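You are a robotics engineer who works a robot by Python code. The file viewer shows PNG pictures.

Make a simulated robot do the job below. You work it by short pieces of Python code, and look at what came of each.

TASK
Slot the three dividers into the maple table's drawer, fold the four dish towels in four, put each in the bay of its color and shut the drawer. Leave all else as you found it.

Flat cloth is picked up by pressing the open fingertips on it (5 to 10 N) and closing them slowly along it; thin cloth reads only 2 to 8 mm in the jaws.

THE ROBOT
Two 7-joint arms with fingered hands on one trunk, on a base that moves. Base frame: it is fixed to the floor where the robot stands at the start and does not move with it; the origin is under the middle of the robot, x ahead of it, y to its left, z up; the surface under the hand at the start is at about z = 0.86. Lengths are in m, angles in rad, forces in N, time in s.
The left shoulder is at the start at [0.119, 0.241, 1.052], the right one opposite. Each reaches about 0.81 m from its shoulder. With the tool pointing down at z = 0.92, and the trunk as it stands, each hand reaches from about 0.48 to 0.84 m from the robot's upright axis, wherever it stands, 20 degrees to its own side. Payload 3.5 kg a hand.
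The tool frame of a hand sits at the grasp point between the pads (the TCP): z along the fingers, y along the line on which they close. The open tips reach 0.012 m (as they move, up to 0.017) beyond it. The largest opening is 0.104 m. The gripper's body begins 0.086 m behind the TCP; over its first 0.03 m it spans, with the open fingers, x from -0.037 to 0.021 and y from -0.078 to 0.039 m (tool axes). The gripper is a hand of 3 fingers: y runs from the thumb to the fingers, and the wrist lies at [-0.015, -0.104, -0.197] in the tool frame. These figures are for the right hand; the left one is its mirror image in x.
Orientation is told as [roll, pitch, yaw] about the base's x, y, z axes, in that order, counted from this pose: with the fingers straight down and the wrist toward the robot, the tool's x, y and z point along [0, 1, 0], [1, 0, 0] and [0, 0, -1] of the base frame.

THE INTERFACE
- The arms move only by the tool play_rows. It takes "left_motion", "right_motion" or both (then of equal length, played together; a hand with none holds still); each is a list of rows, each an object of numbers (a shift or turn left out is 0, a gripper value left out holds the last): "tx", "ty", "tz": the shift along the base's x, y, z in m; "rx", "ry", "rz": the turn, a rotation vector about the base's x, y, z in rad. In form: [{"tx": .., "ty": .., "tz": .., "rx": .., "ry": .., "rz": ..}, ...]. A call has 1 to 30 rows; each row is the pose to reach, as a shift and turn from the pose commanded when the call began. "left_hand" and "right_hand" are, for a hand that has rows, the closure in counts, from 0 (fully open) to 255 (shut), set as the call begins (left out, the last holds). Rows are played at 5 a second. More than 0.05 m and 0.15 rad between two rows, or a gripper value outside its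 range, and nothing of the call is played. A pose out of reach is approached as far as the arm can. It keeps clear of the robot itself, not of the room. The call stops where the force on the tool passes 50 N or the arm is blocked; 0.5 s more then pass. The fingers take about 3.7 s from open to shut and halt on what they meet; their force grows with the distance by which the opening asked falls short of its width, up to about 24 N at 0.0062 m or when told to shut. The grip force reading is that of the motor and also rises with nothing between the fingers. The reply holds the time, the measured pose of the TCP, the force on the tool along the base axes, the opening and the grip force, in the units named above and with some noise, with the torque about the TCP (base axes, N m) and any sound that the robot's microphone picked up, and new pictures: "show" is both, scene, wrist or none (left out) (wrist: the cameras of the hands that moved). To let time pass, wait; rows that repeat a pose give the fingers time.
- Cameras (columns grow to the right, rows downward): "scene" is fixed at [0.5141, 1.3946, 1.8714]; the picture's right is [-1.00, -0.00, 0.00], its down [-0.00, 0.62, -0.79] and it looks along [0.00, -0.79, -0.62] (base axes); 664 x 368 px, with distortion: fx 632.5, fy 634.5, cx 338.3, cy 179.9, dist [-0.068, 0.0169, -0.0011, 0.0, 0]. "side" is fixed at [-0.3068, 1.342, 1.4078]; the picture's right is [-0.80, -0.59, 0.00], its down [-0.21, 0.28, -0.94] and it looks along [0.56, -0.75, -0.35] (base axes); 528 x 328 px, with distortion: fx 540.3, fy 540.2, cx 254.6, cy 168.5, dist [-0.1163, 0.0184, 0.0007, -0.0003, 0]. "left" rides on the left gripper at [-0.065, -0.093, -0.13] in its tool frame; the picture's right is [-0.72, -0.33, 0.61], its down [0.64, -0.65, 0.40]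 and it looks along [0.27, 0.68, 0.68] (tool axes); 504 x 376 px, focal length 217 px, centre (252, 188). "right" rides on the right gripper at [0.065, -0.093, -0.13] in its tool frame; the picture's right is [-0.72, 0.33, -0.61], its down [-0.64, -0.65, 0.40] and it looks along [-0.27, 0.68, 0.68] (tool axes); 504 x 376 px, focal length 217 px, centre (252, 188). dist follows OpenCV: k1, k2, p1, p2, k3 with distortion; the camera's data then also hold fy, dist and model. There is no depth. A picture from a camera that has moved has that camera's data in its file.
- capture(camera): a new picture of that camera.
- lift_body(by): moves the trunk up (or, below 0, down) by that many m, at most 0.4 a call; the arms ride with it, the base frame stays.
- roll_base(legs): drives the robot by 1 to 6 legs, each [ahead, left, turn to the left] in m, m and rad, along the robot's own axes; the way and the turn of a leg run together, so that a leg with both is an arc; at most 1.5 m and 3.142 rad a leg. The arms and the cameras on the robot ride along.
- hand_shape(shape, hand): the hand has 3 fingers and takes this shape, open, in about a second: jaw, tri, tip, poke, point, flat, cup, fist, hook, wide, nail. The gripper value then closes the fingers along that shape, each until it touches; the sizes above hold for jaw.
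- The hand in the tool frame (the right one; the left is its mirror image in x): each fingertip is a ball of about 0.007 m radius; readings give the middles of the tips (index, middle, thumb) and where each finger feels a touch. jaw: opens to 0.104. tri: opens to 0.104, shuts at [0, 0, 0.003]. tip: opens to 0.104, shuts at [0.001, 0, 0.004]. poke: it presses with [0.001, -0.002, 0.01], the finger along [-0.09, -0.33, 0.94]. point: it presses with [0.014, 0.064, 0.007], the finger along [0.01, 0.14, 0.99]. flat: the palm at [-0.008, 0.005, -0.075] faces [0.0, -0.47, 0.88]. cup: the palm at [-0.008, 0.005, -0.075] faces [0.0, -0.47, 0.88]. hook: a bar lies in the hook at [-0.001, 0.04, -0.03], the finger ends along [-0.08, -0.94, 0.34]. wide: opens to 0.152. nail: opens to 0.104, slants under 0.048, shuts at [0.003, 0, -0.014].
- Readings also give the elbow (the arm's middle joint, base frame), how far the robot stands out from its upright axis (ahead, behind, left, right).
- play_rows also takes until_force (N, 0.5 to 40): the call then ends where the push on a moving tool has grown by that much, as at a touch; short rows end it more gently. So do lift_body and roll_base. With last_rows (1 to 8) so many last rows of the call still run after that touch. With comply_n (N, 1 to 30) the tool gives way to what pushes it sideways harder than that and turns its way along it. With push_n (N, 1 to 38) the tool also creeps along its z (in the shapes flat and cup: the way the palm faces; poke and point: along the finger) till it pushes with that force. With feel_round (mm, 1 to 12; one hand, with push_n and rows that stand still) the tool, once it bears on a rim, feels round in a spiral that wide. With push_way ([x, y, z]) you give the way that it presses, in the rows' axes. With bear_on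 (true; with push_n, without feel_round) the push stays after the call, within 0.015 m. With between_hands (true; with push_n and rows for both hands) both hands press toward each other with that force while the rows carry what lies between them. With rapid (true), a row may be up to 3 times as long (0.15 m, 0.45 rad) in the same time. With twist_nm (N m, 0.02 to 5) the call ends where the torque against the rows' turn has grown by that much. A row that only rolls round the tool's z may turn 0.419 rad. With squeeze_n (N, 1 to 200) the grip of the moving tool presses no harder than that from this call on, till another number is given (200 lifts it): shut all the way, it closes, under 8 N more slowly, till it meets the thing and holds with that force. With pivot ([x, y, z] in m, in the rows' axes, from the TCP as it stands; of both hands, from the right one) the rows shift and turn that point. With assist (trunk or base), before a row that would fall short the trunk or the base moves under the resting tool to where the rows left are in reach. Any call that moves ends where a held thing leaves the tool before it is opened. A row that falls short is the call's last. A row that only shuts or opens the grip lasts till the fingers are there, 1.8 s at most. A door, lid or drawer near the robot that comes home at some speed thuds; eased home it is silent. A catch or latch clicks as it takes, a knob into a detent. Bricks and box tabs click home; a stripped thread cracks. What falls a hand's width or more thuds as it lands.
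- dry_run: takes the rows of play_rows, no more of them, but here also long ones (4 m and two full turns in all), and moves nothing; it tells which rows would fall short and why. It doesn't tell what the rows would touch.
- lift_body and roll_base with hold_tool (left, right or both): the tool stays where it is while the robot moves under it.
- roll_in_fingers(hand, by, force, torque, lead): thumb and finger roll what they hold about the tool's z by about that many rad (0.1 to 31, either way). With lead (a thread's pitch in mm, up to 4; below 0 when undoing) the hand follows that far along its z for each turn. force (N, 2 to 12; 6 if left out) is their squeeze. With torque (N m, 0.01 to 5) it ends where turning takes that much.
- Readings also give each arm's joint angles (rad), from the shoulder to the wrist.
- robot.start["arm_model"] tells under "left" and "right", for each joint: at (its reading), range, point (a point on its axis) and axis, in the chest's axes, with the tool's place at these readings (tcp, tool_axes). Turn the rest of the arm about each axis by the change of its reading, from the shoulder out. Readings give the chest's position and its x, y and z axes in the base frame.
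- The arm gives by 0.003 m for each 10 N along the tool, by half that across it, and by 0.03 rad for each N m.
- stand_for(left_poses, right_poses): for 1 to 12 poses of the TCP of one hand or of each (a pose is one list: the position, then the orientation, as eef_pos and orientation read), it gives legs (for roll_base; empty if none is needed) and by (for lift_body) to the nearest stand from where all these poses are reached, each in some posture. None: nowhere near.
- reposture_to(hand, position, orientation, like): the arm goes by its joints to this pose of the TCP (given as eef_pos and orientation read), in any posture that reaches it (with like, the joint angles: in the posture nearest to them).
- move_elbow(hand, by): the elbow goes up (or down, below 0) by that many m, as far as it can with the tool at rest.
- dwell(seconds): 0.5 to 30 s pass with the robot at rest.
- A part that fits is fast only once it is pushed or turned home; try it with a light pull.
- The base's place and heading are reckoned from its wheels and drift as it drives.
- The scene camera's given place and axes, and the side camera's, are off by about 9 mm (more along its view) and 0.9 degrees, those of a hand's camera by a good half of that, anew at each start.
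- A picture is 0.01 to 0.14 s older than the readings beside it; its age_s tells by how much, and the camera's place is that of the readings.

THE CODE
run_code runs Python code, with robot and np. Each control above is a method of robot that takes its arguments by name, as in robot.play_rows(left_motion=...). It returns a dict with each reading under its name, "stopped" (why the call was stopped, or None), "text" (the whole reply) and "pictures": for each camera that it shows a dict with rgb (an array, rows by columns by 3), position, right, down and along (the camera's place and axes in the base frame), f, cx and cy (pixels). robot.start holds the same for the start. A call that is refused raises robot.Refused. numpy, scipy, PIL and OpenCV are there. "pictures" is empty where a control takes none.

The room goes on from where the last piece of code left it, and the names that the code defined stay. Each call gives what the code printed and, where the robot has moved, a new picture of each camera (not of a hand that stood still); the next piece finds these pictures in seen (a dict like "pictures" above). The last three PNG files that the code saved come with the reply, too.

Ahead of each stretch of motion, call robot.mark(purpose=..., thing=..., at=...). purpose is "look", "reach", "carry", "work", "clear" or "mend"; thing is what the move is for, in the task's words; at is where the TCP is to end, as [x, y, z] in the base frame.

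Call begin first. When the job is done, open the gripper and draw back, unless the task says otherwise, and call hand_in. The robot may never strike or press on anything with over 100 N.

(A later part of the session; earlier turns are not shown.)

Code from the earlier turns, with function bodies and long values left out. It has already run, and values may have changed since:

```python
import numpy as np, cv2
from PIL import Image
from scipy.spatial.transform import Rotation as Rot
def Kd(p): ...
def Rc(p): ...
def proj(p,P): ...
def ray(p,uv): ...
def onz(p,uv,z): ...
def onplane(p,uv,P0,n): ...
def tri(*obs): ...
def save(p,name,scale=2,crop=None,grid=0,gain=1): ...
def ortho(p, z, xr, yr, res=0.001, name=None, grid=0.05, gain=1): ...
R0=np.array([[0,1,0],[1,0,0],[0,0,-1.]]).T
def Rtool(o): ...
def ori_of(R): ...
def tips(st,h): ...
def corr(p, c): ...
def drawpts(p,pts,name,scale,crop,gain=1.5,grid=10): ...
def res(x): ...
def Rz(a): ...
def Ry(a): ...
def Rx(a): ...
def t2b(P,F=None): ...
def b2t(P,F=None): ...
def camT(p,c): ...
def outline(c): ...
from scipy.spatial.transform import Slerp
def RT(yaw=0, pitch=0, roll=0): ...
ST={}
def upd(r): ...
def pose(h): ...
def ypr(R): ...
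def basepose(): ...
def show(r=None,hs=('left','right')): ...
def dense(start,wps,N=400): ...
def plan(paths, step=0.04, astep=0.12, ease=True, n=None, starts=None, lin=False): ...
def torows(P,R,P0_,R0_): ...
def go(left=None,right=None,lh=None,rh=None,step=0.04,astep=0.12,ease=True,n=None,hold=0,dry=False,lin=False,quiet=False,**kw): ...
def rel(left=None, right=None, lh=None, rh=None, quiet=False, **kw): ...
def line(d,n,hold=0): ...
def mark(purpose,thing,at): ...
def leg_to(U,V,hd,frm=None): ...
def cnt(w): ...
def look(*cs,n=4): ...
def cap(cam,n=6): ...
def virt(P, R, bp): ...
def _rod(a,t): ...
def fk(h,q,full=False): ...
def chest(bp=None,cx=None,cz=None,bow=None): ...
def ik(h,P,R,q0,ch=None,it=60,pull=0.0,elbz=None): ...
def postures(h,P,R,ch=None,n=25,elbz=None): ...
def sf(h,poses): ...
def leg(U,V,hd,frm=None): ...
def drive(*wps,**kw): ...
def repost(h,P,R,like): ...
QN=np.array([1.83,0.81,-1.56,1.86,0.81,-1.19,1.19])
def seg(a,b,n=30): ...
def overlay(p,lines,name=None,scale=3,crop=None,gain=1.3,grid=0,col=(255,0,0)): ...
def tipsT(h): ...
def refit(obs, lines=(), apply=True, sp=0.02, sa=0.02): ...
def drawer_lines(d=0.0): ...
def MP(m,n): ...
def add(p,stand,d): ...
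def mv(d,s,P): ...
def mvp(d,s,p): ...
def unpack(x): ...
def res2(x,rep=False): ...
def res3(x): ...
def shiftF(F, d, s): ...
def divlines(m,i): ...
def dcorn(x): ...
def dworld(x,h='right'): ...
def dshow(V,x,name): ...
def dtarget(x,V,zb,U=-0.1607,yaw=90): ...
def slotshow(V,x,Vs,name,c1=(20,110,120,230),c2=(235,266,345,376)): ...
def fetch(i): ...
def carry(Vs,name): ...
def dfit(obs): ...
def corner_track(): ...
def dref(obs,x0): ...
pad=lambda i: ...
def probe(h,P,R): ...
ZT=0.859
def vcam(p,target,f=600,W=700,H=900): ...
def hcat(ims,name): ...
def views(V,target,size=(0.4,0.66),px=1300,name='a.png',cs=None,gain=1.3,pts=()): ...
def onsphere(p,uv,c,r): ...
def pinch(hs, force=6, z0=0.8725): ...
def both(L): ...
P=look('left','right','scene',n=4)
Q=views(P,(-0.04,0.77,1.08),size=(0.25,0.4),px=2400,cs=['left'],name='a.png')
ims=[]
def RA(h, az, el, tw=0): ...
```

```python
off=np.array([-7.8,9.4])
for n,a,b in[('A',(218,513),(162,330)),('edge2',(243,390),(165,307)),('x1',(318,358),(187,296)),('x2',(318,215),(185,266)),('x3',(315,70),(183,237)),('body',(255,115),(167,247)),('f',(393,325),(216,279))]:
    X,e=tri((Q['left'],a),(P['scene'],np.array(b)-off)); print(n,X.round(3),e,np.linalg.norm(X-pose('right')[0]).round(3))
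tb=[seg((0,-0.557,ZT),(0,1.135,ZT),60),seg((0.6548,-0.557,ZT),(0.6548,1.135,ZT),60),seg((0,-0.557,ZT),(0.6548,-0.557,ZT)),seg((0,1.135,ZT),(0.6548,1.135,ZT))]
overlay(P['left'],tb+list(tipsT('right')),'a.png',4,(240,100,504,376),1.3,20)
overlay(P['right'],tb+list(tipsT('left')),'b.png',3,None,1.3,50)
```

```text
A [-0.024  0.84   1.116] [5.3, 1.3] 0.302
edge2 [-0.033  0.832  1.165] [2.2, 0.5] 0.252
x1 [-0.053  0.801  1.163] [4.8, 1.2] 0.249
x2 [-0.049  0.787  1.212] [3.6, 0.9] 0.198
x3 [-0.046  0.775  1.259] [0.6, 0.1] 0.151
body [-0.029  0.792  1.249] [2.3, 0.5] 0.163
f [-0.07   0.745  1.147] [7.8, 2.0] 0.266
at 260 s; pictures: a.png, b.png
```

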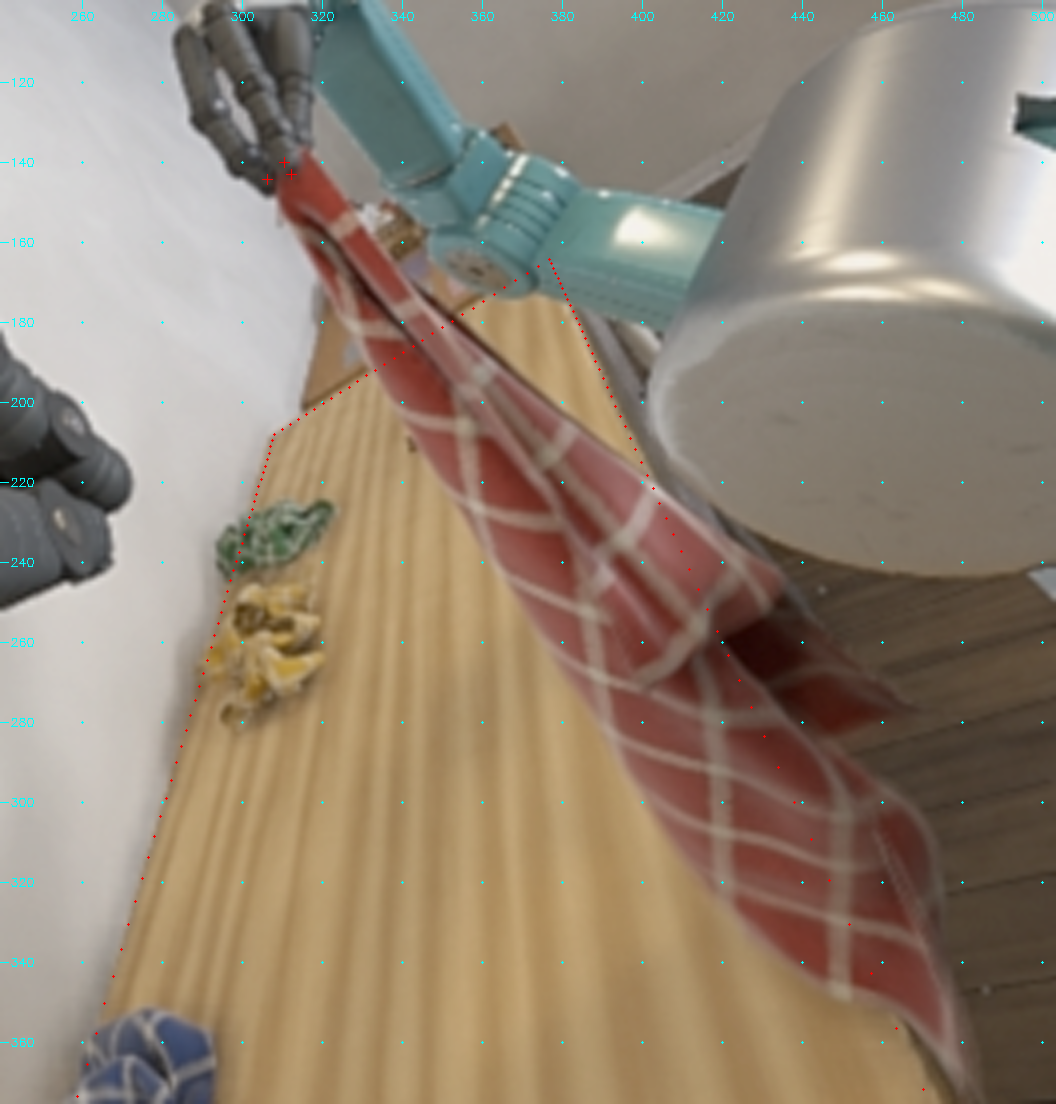

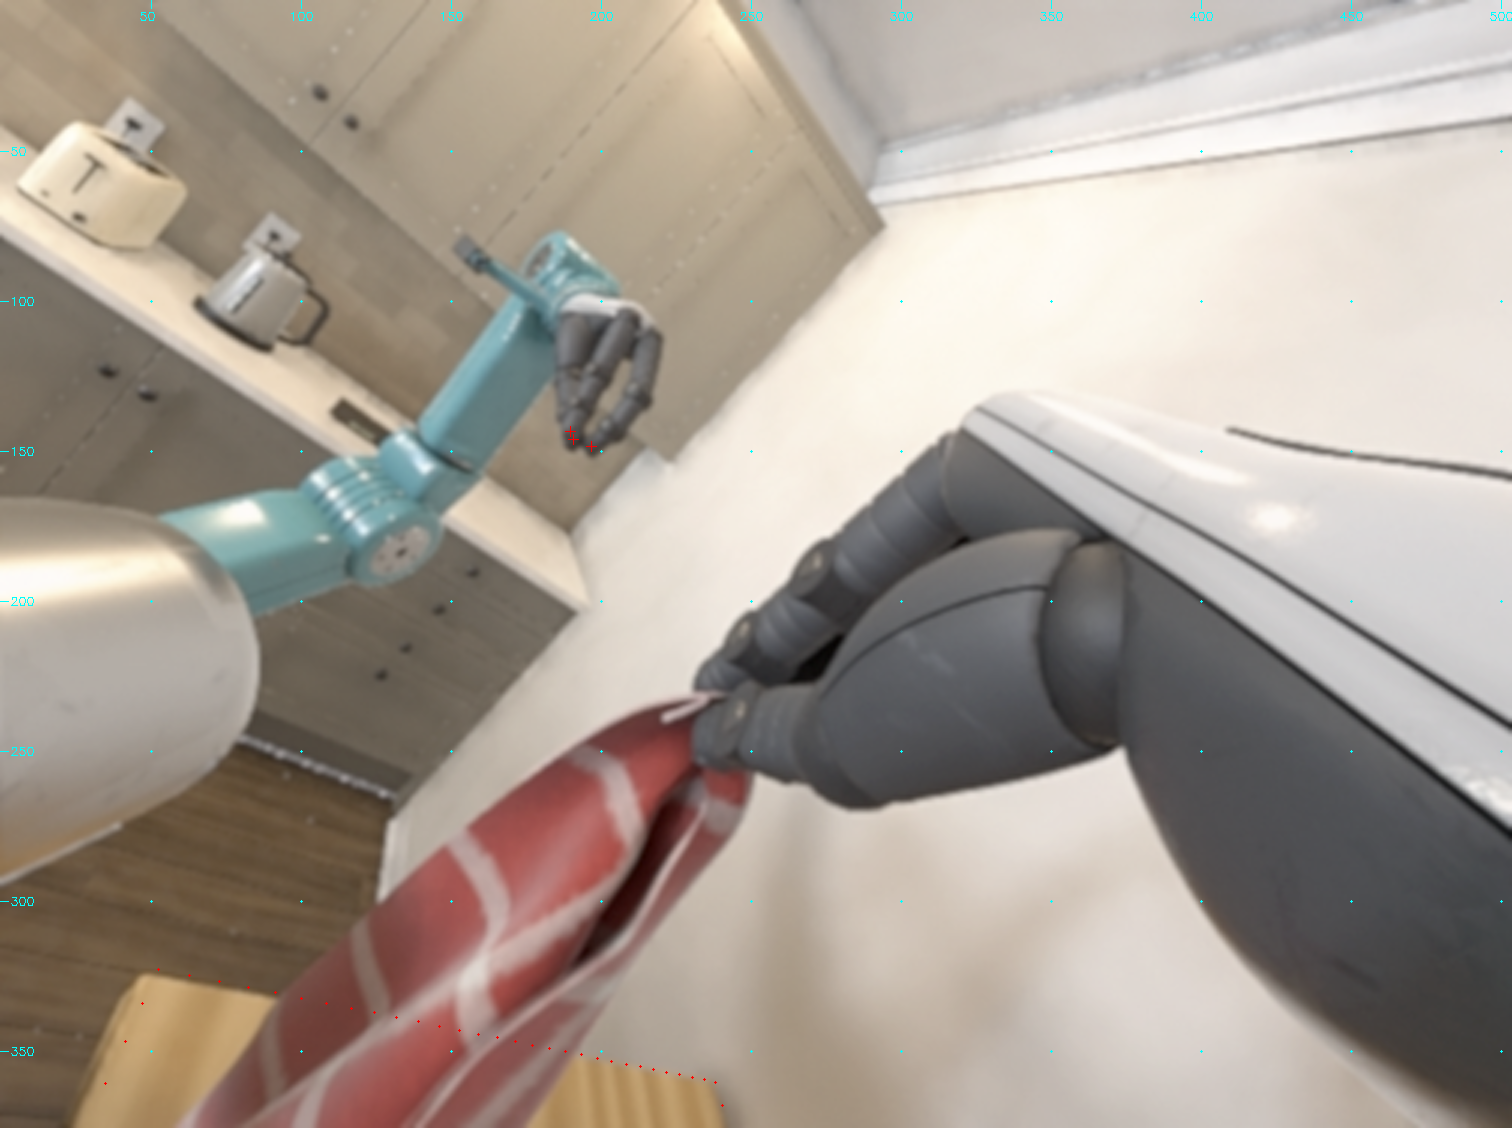

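```python
Pr,Rr=pose('right')
R1=[((0.10,0.771,1.44),RT(74,44))]
Ap=np.array([0.117,0.84,1.146])
Rl=RA('left',-22,15)
L1=[((0.09,1.07,1.32),Slerp([0,1],Rot.from_matrix([pose('left')[1],Rl]))(0.55).as_matrix()),(Ap-Rl[:,2]*0.13,Rl)]
print(L1[-1][0])
go(left=L1,right=R1,dry=True)
```

```text
[0.164  0.9564 1.1796]
13 rows: every row is in reach
left fingertips at the last pose, as now bent (base frame): [[0.979, 0.866, 1.186], [0.983, 0.87, 1.168], [0.976, 0.875, 1.177]]
right fingertips at the last pose, as now bent (base frame): [[0.86, 0.724, 1.439], [0.872, 0.713, 1.436], [0.861, 0.714, 1.431]]
at 261 s; pictures: scene, side
```

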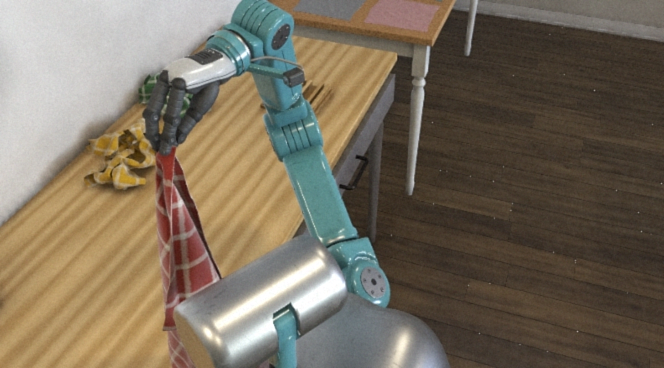

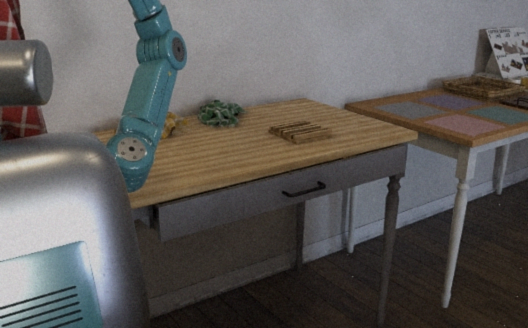

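```python
mark('mend','red dish towel',L1[-1][0])
go(left=L1,right=R1,lh=cnt(0.05),step=0.03,astep=0.11)
P1=look('left','scene',n=2)
Q1=views(P1,Ap+[0,-0.04,0.02],size=(0.3,0.4),px=2400,name='a.png',pts=[Ap]+list(tipsT('right')))
```

```text
t=264.5 stopped=None base [-0.37   0.861 -0.068] chest z 1.0548
  left [0.1638 0.9565 1.1798] [-22.    0.1 -74.7] F [-0.1  2.   0. ] w 0.05 gf 0.1 elb [-0.03  1.31  1.04] q [1.7, 0.82, -0.76, 1.68, 2.1, -1.03, 0.98]
  right [0.1001 0.771  1.4393] [74.2 44.  -0. ] F [-0.1 -0.4 -3.1] w 0.0 gf 23.6 elb [-0.04  0.52  1.25] q [2.56, 0.4, -0.77, 0.83, 2.08, -1.44, -0.22]
  | left joints allow a turn about the tool's z of: [2.094, -1.745]
  | right joints allow a turn about the tool's z of: [1.745, -0.349]
at 267 s; pictures: scene, right, left, side, a.png
```

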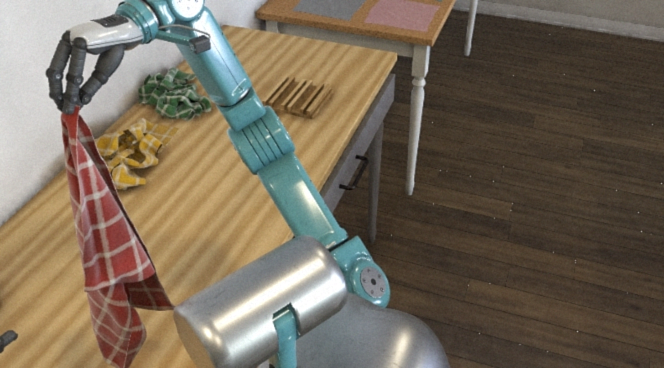

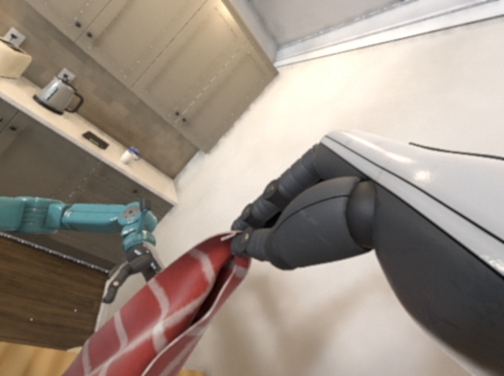

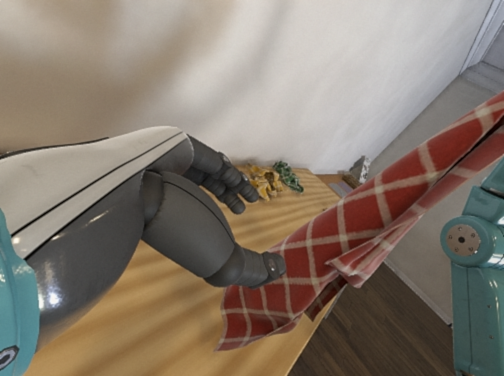

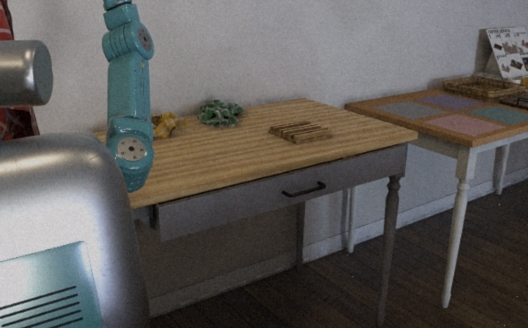

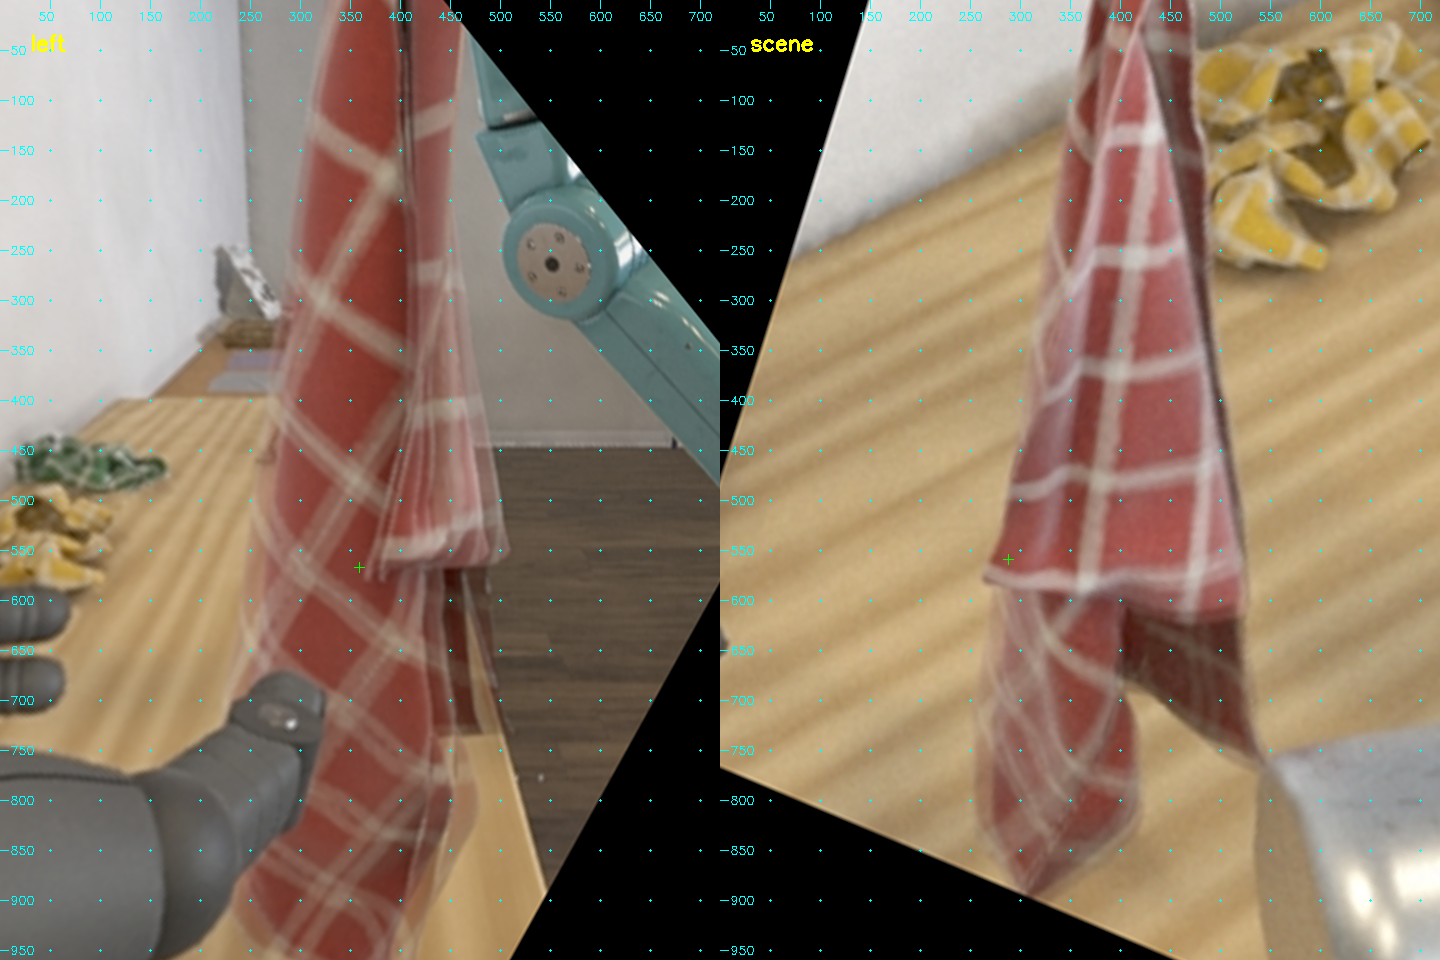

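```python
def shifted(p,off):
    q=dict(p); q['cx']=p['cx']+off[0]; q['cy']=p['cy']+off[1]; return q
seq=[]
for i in range(6):
    V=look('left','scene',n=1); V['scene']=shifted(V['scene'],off); seq.append(V)
rows=[]
QQ=[]
for c in('left','scene'):
    ims=[]; qs=[]
    for V in seq:
        p=V[c]; q=vcam(p,Ap+[0,-0.02,0.02],2400*np.linalg.norm(p['position']-Ap),280,300); qs.append(q); ims.append(overlay(q,[Ap],None,1,None,1.3,50,(0,255,0)))
    rows.append(np.hstack(ims)); QQ.append(qs)
Image.fromarray(np.vstack(rows)).save('a.png')
im1=overlay(seq[-1]['scene'],list(tipsT('right')),None,8,(30,70,110,140)); im2=overlay(seq[-1]['scene'],list(tipsT('left')),None,8,(0,300,80,368))
Image.fromarray(np.hstack([im1[:540],im2[:540]])).save('b.png')
```

```text
at 271 s; pictures: a.png, b.png
```

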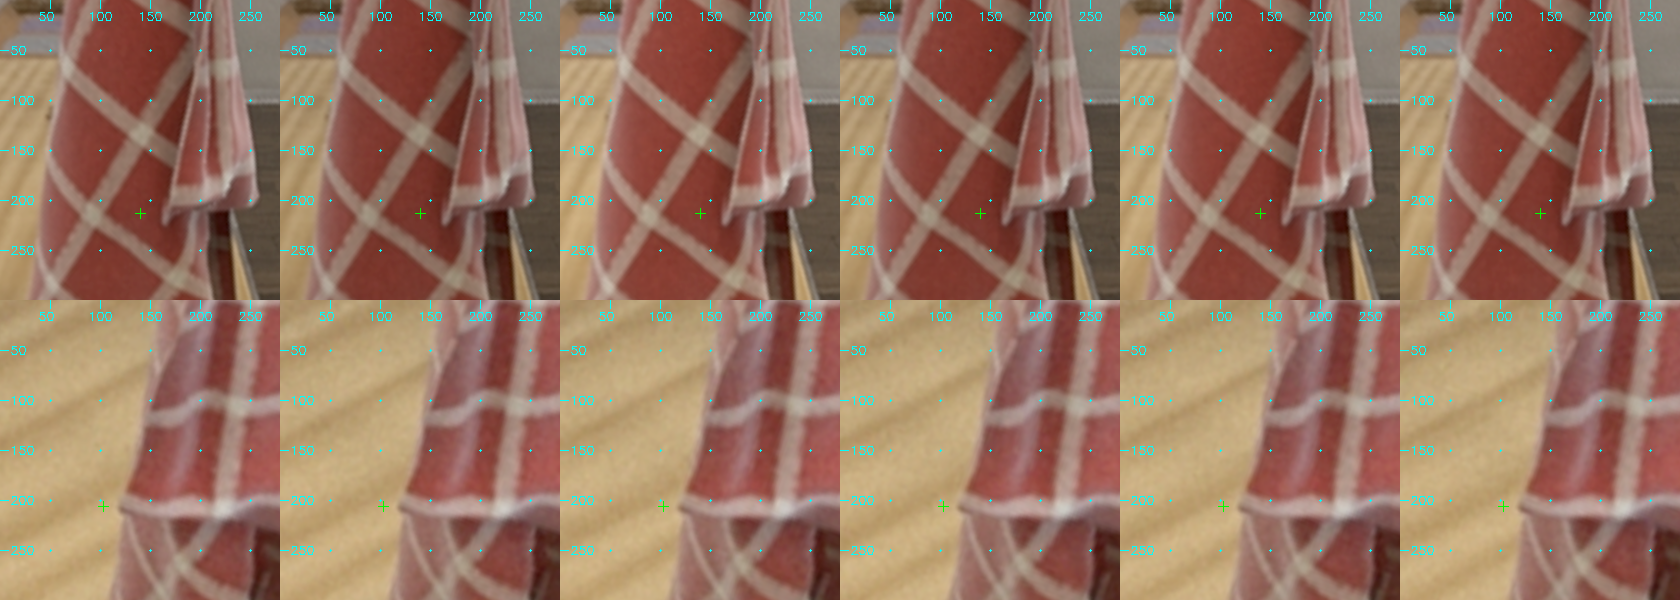

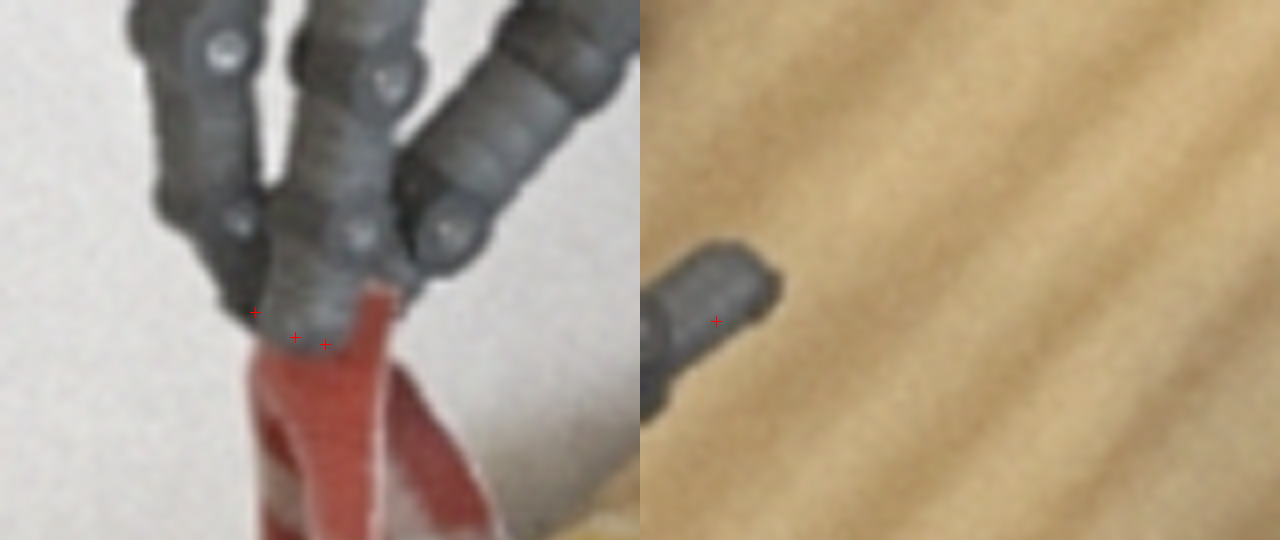

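```python
d=np.array([2.8,-4.6])
V=seq[-1]; ql,qs=QQ[0][-1],QQ[1][-1]
sc=shifted(V['scene'],d)
def raw(q,p,uv): return proj(p,q['position']+ray(q,uv))
for n,a,b in[('A',(165,224),(118,208)),('e2',(197,68),(152,117)),('x1',(219,186),(221,207)),('x2',(219,68),(230,103))]:
    X,e=tri((ql,a),(sc,raw(qs,V['scene'],b))); print(n,X.round(3),e,np.linalg.norm(X-pose('right')[0]).round(3))
    if n=='A': A_=X
print(ql['position'],pose('left'))
Q1=views({'left':V['left'],'scene':sc},A_+[0,-0.03,0.0],size=(0.22,0.3),px=3400,name='a.png',pts=[A_])
```

```text
A [0.108 0.847 1.146] [5.2, 1.4] 0.303
e2 [0.095 0.841 1.207] [2.7, 0.7] 0.243
x1 [0.082 0.814 1.147] [1.7, 0.5] 0.296
x2 [0.084 0.809 1.2  ] [2.2, 0.6] 0.243
[0.1155 1.0935 1.2742] (array([0.1638, 0.9565, 1.1798]), array([[ 0.1006,  0.9271, -0.3611],
       [ 0.2437, -0.3748, -0.8945],
       [-0.9646,  0.002 , -0.2636]]))
at 271 s; pictures: a.png
```

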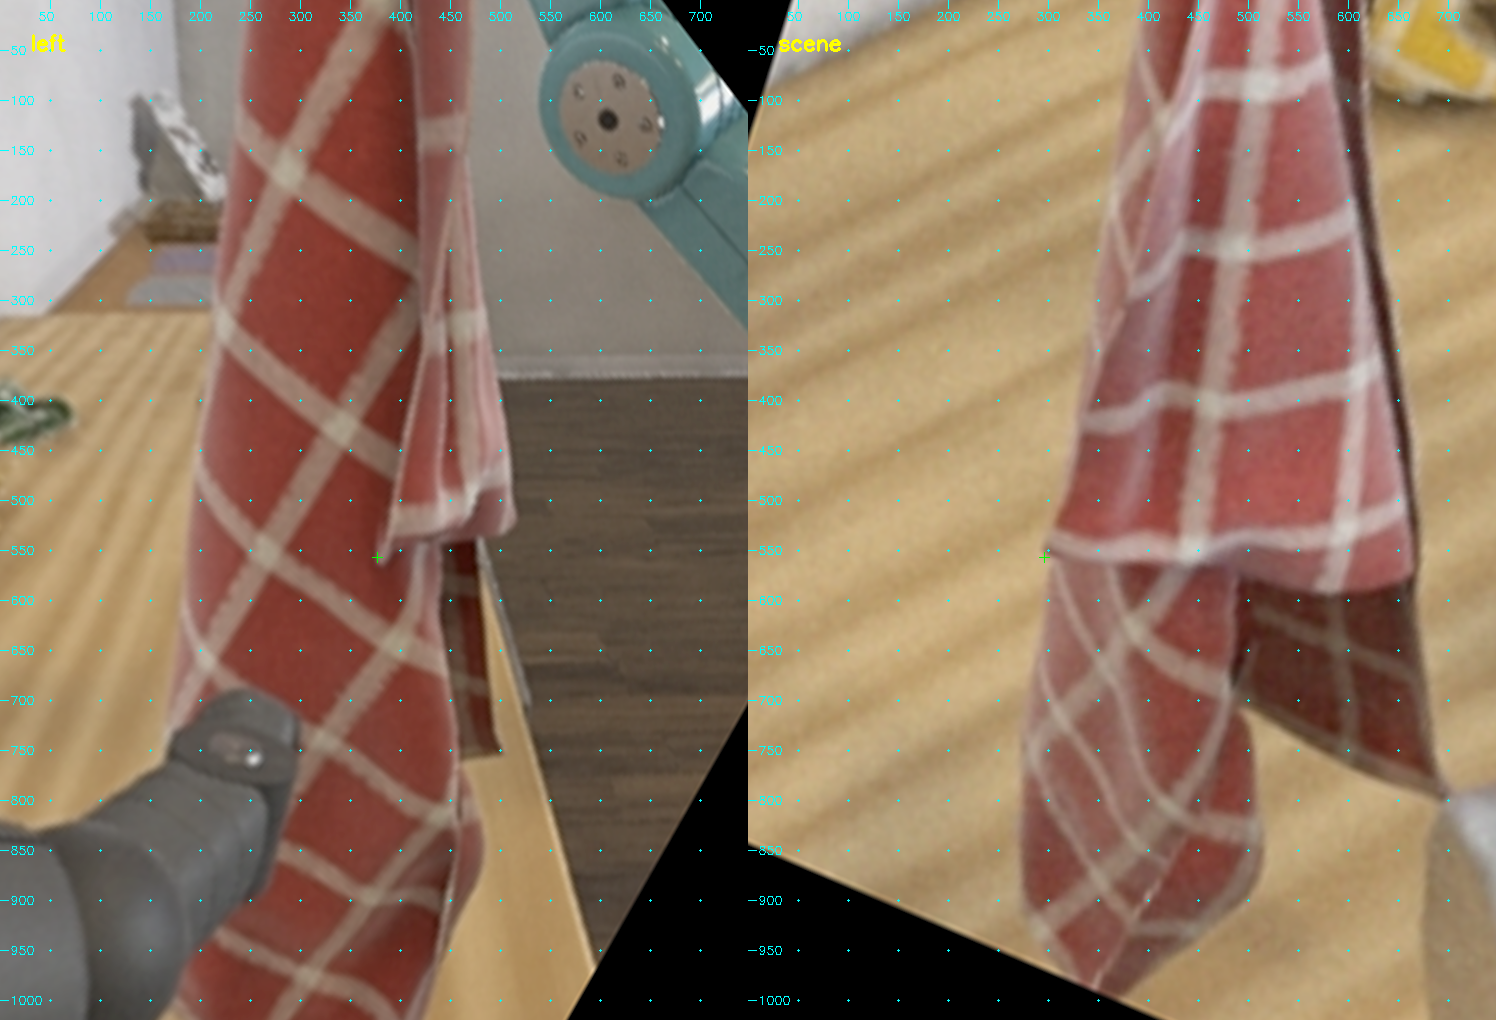

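```python
G=np.array([0.097,0.833,1.162]); Rl=RA('left',-24,12)
mark('reach','red dish towel',G)
go(left=[(G-Rl[:,2]*0.05,Rl)],lh=cnt(0.034),step=0.025)
V2=look('left','scene',n=1); V2['scene']=shifted(V2['scene'],off+d)
Q2=views(V2,A_+[0,-0.01,0.01],size=(0.2,0.22),px=3600,name='a.png',pts=[A_,G]+list(tipsT('left')))
```

```text
t=272.1 stopped=None base [-0.37   0.861 -0.068] chest z 1.0545
  left [0.117  0.8781 1.1723] [-24.   -0.  -77.9] F [0.4 2.2 0.2] w 0.0334 gf 0.1 elb [-0.02  1.3   1.04] q [1.72, 0.76, -0.87, 1.92, 1.95, -0.79, 1.24]
  | left joints allow a turn about the tool's z of: [2.618, -2.094]
at 272 s; pictures: scene, left, side, a.png
```

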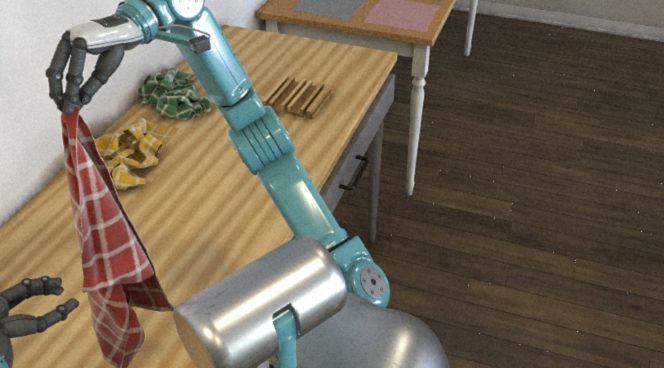

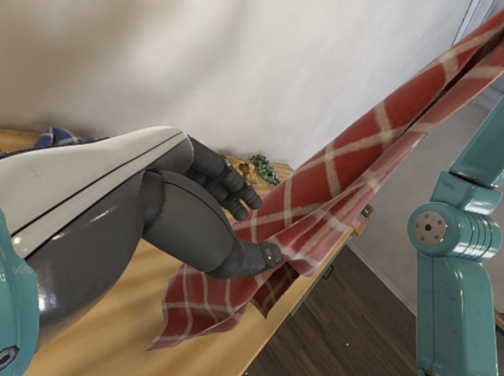

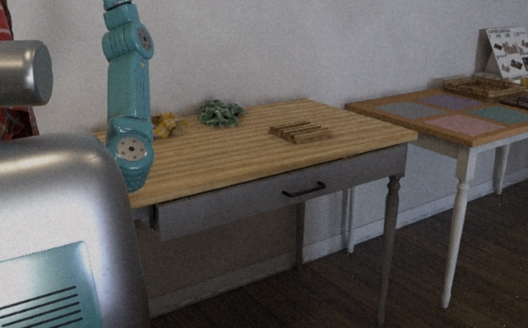

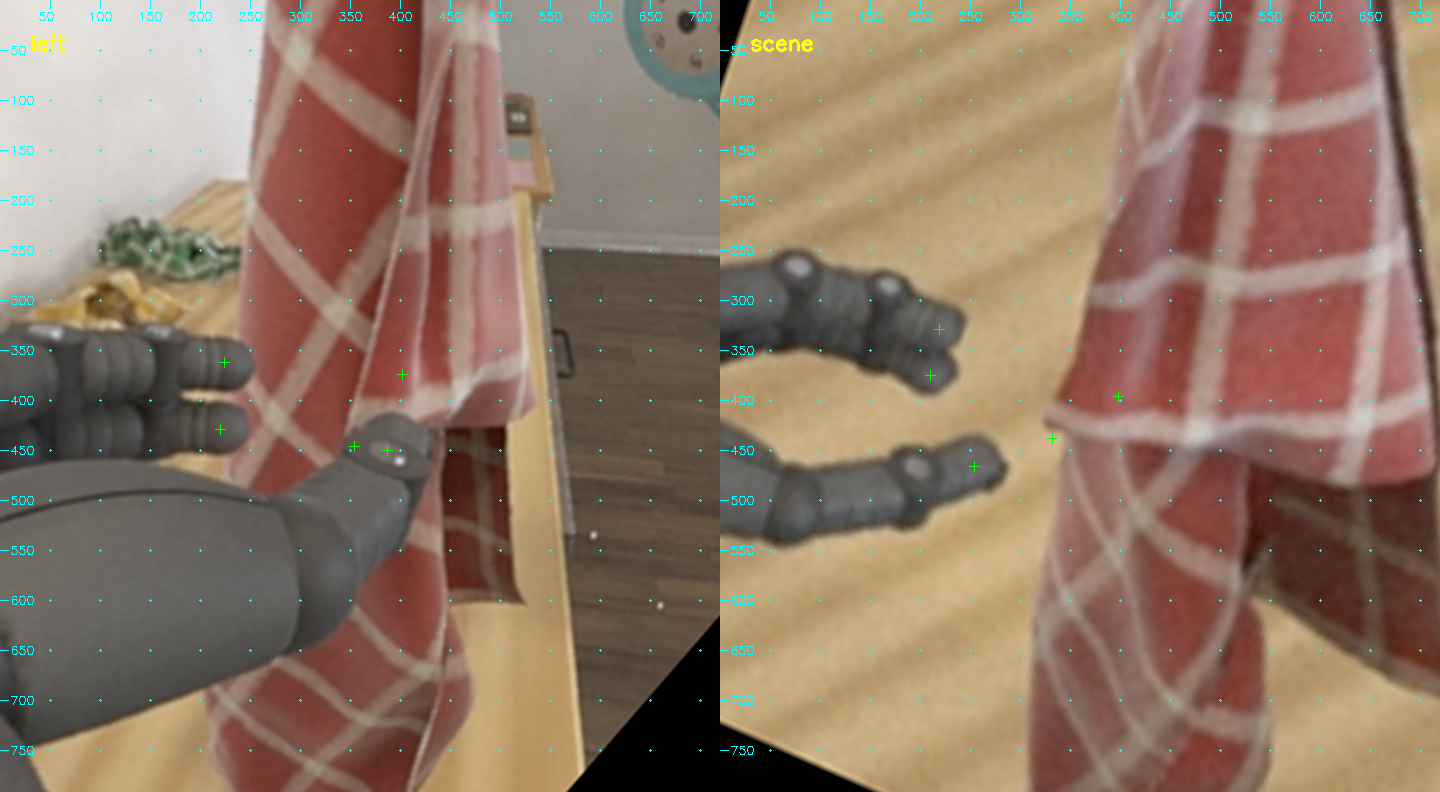

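```python
for n,a,b in[('A',(342,445),(326,412)),('e1',(355,412),(330,412)),('e2',(392,238),(370,292)),('x1',(463,385),(482,435)),('x2',(460,220),(505,280)),('crease',(417,398),(415,430)),('crease2',(424,225),(448,268))]:
    X,e=tri((Q2['left'],a),(Q2['scene'],b)); print(n,X.round(4),e,((X-G)@Rl).round(4))
```

```text
A [0.1132 0.8449 1.1473] [10.0, 9.9] [ 0.018   0.0099 -0.014 ]
e1 [0.1072 0.8488 1.158 ] [0.1, 0.1] [ 0.0078  0.0029 -0.0173]
e2 [0.0996 0.8408 1.2033] [0.8, 0.7] [-0.0387 -0.0008 -0.0166]
x1 [0.0798 0.8169 1.1509] [3.0, 3.3] [ 0.0064 -0.0091  0.0235]
x2 [0.0848 0.8057 1.198 ] [0.8, 0.9] [-0.0414 -0.0001  0.0218]
crease [0.092  0.8311 1.1529] [3.9, 4.0] [ 0.0082 -0.0038  0.0056]
crease2 [0.0947 0.8169 1.2004] [3.9, 3.9] [-0.0408  0.0045  0.0073]
at 272 s; pictures: none, as the robot has not moved
```

```python
G2=G-Rl[:,2]*0.002
go(left=[(G2,Rl)],step=0.02)
V3=look('left','scene',n=1); V3['scene']=shifted(V3['scene'],off+d)
Q3=views(V3,A_+[0,-0.01,0.01],size=(0.2,0.22),px=3600,name='a.png',pts=list(tipsT('left')))
```

```text
t=273.6 stopped=None base [-0.37   0.861 -0.068] chest z 1.0545
  left [0.0974 0.8341 1.1623] [-24.   -0.  -77.9] F [-0.1  2.  -0.6] w 0.0336 gf 0.0 elb [-0.    1.28  1.04] q [1.76, 0.7, -0.96, 2.0, 1.77, -0.7, 1.43]
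  | left joints allow a turn about the tool's z of: [2.793, -2.443]
at 274 s; pictures: scene, left, side, a.png
```

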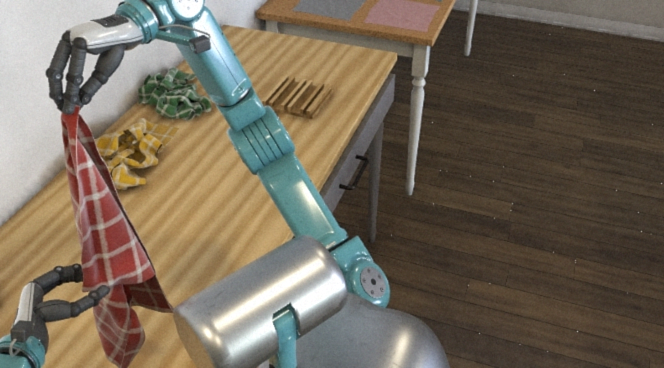

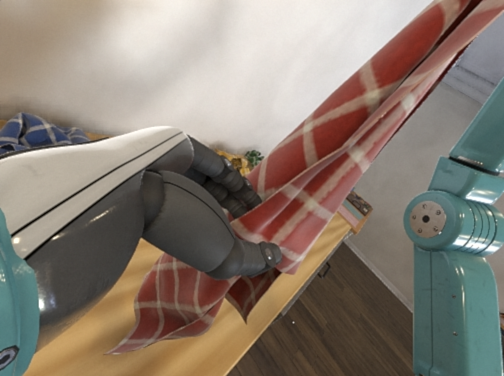

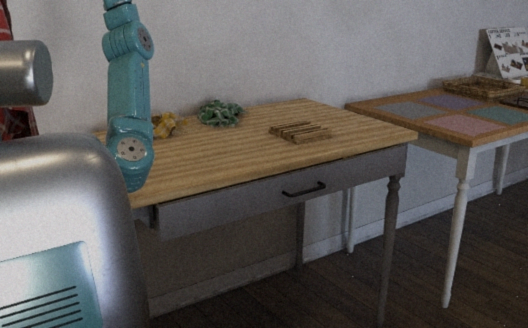

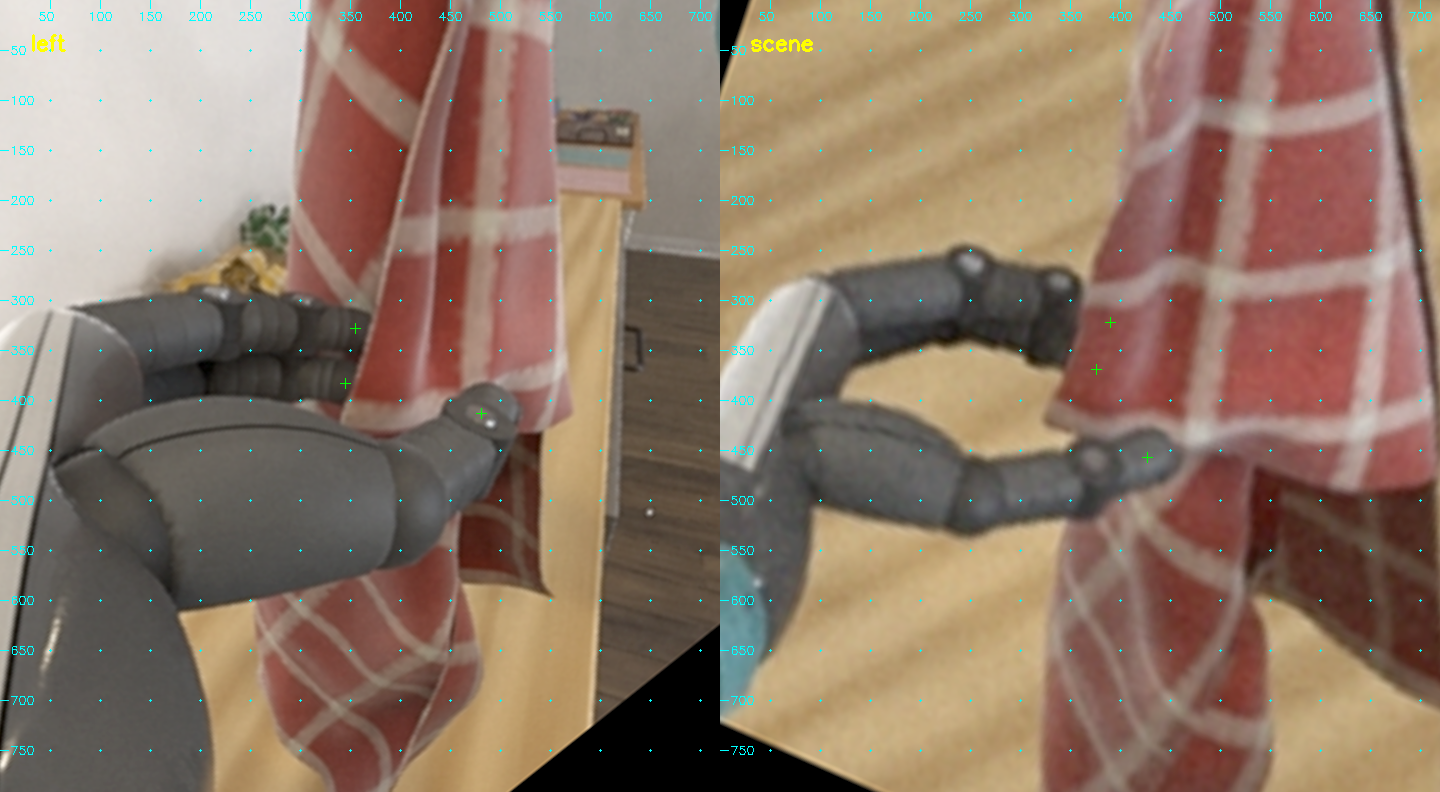

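```python
rel(left=[(0,0,0)]*3,lh=255)
V3=look('left','scene',n=1); V3['scene']=shifted(V3['scene'],off+d)
Q3=views(V3,A_+[0,-0.01,0.01],size=(0.2,0.22),px=3600,name='a.png',pts=list(tipsT('left')))
```

```text
t=276.6 stopped=None base [-0.37   0.861 -0.068] chest z 1.0545
  left [0.0976 0.8343 1.1629] [-24.  -0. -78.] F [-0.   1.7  1.5] w 0.0 gf 23.7 elb [-0.    1.28  1.04] q [1.76, 0.7, -0.96, 2.0, 1.77, -0.7, 1.43]
  | left joints allow a turn about the tool's z of: [2.793, -2.443]
at 278 s; pictures: scene, left, side, a.png
```

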